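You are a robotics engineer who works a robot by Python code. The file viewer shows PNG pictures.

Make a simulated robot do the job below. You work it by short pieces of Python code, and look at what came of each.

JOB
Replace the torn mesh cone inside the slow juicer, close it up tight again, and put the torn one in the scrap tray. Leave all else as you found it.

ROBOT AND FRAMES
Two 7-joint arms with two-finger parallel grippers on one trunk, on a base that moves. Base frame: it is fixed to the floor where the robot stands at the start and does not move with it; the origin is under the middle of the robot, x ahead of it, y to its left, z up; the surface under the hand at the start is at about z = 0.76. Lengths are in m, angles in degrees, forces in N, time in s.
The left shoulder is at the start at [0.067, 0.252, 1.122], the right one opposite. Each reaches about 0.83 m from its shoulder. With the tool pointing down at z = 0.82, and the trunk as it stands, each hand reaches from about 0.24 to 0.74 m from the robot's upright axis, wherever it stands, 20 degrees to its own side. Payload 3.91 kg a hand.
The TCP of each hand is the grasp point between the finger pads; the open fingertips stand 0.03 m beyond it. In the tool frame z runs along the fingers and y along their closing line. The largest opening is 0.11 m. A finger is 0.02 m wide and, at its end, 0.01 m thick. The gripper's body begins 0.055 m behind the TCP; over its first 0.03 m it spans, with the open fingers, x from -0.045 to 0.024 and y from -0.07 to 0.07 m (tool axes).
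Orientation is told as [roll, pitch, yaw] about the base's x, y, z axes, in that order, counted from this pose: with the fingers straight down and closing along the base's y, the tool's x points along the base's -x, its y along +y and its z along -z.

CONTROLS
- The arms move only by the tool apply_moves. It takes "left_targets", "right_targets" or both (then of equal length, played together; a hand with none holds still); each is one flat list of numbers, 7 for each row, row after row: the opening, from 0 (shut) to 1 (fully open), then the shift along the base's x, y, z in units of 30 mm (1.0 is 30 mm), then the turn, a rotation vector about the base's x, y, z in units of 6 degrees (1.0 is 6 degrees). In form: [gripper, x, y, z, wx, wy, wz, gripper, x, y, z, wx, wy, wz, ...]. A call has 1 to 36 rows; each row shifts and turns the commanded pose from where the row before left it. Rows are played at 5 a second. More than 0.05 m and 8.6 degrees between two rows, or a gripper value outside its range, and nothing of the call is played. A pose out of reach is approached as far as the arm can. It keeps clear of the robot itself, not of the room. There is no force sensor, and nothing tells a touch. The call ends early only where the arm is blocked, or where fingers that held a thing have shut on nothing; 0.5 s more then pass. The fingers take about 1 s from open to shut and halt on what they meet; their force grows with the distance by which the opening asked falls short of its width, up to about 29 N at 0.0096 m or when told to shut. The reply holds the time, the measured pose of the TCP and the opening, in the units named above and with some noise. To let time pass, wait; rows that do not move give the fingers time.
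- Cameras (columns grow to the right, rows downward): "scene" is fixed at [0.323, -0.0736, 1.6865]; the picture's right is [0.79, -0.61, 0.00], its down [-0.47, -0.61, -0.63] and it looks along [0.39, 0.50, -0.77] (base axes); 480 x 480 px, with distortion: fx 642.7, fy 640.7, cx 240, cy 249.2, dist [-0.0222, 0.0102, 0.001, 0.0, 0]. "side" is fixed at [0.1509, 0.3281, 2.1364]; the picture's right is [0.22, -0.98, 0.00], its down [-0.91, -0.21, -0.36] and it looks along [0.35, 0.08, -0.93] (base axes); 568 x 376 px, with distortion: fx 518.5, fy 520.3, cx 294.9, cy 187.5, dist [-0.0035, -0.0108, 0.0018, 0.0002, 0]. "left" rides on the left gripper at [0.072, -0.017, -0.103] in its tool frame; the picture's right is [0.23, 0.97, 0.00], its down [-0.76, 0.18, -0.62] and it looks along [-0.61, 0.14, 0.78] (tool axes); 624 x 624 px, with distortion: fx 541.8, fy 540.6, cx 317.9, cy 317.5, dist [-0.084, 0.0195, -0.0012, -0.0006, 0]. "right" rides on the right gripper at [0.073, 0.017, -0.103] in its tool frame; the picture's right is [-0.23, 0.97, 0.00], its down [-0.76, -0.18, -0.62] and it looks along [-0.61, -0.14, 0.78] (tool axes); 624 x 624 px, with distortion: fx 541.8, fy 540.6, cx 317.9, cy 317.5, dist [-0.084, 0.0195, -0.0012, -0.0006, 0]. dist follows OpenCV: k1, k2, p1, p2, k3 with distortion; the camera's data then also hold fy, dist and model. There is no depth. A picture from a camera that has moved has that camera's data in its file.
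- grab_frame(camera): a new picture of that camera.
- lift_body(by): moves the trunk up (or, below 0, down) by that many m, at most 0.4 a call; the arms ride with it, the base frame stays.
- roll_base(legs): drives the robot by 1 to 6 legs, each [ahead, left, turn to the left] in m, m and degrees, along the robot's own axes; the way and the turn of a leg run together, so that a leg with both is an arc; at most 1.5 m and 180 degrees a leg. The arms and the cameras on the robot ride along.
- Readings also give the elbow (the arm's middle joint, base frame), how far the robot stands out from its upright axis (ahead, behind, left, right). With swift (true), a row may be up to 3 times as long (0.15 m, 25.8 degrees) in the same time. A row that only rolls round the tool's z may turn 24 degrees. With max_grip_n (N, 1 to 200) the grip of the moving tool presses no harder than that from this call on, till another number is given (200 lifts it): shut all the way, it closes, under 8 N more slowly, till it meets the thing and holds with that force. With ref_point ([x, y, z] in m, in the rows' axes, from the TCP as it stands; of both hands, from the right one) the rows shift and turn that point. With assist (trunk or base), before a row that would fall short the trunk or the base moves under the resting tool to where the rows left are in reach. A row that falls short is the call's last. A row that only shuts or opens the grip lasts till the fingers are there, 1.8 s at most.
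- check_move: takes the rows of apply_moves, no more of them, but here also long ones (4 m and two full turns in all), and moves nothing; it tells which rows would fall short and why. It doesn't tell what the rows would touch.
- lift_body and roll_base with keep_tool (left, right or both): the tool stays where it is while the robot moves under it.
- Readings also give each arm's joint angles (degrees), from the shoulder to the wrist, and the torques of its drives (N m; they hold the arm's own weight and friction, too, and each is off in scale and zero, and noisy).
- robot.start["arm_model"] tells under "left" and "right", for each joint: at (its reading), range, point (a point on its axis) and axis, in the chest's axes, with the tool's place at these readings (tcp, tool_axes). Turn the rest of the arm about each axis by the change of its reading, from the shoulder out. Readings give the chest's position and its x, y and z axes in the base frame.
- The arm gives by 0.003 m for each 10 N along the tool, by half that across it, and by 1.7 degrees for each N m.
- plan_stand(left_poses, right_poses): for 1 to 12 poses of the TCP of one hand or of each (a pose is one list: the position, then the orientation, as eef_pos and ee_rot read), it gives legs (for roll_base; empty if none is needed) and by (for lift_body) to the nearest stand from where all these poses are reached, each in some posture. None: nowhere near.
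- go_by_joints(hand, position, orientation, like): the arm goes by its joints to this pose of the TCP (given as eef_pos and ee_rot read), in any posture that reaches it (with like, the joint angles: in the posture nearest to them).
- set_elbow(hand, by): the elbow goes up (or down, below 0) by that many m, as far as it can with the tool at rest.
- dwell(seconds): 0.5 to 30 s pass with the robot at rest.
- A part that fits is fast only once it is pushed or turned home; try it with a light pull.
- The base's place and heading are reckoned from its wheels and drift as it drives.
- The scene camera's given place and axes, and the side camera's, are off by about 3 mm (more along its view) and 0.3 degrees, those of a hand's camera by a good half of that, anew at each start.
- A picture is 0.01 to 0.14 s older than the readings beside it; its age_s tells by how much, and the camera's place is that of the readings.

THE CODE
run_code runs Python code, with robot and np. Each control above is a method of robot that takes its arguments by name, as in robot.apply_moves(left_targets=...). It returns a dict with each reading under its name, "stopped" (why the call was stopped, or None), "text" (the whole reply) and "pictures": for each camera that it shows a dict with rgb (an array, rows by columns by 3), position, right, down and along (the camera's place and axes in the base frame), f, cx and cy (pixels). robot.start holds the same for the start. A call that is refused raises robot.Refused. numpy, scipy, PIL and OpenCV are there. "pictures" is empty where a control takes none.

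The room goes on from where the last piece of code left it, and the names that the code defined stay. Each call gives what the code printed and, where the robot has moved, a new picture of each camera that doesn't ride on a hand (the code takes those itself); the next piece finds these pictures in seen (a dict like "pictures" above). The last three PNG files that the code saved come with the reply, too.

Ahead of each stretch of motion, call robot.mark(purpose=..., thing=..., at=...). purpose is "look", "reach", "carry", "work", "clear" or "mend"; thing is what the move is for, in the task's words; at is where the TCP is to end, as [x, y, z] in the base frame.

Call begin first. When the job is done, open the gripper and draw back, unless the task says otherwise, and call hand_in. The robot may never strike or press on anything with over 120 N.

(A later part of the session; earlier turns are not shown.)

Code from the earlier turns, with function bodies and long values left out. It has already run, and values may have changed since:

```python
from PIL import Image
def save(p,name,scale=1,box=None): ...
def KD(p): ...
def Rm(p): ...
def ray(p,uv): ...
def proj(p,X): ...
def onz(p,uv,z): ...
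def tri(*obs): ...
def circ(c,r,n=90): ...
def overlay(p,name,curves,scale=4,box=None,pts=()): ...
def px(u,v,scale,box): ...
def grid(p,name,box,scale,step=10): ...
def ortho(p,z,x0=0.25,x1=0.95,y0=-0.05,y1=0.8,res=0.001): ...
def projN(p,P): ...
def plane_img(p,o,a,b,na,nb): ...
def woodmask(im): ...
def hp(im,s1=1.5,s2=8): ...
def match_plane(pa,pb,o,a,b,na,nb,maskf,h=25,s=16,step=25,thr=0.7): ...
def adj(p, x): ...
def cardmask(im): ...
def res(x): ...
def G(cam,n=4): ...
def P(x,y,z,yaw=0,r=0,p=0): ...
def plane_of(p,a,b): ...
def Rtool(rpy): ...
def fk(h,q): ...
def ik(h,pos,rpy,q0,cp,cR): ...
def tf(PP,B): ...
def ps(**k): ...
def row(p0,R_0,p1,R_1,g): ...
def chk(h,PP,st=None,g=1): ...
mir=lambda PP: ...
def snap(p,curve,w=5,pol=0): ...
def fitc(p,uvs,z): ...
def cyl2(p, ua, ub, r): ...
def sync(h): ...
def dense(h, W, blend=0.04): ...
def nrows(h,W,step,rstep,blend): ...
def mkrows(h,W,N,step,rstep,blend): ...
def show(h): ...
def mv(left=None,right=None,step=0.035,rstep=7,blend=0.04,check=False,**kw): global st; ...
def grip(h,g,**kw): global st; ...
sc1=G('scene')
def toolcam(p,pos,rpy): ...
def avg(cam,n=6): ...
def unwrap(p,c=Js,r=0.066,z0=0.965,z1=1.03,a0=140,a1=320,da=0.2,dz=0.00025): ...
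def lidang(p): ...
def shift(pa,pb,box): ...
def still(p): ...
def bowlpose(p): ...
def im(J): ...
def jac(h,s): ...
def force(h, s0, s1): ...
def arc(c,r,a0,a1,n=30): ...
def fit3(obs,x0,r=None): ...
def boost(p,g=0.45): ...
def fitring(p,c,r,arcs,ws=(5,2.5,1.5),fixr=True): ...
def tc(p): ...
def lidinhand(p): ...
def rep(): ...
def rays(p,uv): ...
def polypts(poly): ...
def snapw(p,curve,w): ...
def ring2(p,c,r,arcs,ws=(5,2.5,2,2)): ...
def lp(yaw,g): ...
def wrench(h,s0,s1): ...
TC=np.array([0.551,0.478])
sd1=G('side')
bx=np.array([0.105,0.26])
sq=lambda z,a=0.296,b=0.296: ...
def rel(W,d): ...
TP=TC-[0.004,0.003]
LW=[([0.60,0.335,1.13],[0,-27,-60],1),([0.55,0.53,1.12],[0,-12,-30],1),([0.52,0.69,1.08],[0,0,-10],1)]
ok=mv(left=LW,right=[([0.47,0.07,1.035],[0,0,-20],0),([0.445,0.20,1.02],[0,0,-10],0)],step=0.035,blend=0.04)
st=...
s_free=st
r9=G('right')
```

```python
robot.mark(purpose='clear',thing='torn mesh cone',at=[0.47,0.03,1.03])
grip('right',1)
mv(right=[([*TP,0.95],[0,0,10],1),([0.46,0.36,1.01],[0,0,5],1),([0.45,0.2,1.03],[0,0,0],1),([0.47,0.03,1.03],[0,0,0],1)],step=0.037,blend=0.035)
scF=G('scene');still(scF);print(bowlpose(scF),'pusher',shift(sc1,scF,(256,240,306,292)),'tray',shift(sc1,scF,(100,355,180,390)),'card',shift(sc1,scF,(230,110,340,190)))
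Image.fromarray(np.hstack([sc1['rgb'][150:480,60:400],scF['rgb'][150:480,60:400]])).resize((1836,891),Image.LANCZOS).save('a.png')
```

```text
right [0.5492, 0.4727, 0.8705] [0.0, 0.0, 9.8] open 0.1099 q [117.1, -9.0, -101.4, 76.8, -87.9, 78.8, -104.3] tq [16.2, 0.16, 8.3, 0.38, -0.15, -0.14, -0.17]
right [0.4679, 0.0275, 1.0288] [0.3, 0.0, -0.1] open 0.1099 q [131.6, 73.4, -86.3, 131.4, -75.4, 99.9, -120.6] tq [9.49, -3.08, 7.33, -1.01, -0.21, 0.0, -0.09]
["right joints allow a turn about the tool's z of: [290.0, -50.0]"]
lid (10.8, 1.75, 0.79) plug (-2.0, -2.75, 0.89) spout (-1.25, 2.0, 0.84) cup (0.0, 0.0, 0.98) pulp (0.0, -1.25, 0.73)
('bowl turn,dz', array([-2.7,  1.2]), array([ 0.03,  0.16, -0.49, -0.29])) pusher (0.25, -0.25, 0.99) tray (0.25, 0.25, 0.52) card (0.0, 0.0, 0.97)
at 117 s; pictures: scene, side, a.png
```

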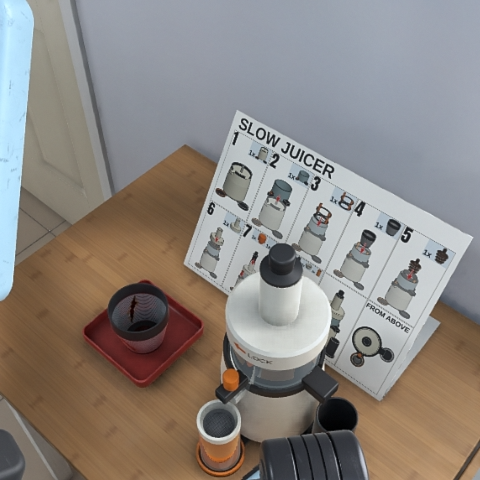

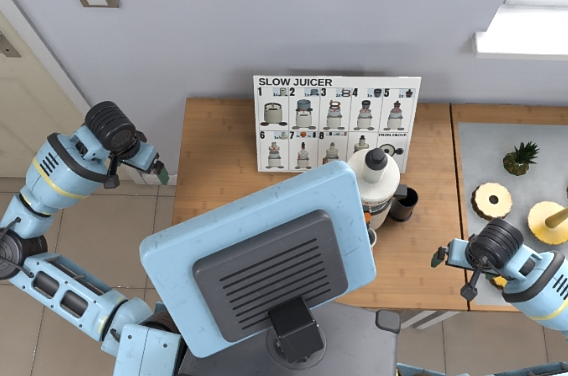

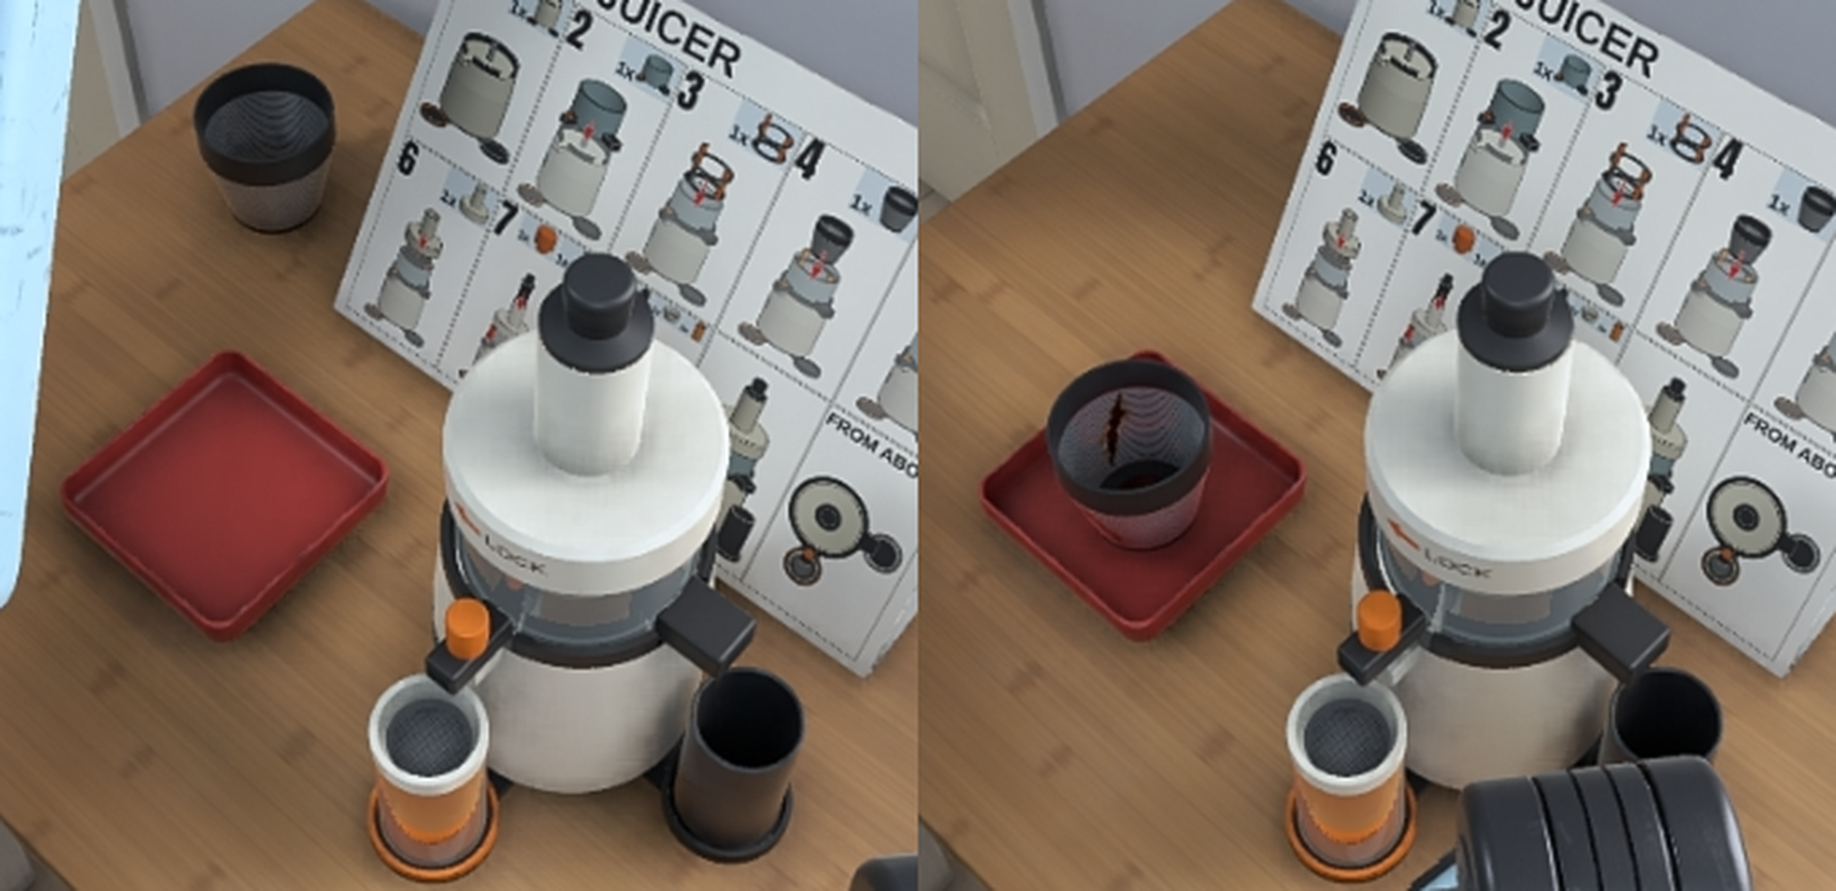

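Request:
hand_in()

```text
Handed in.
```

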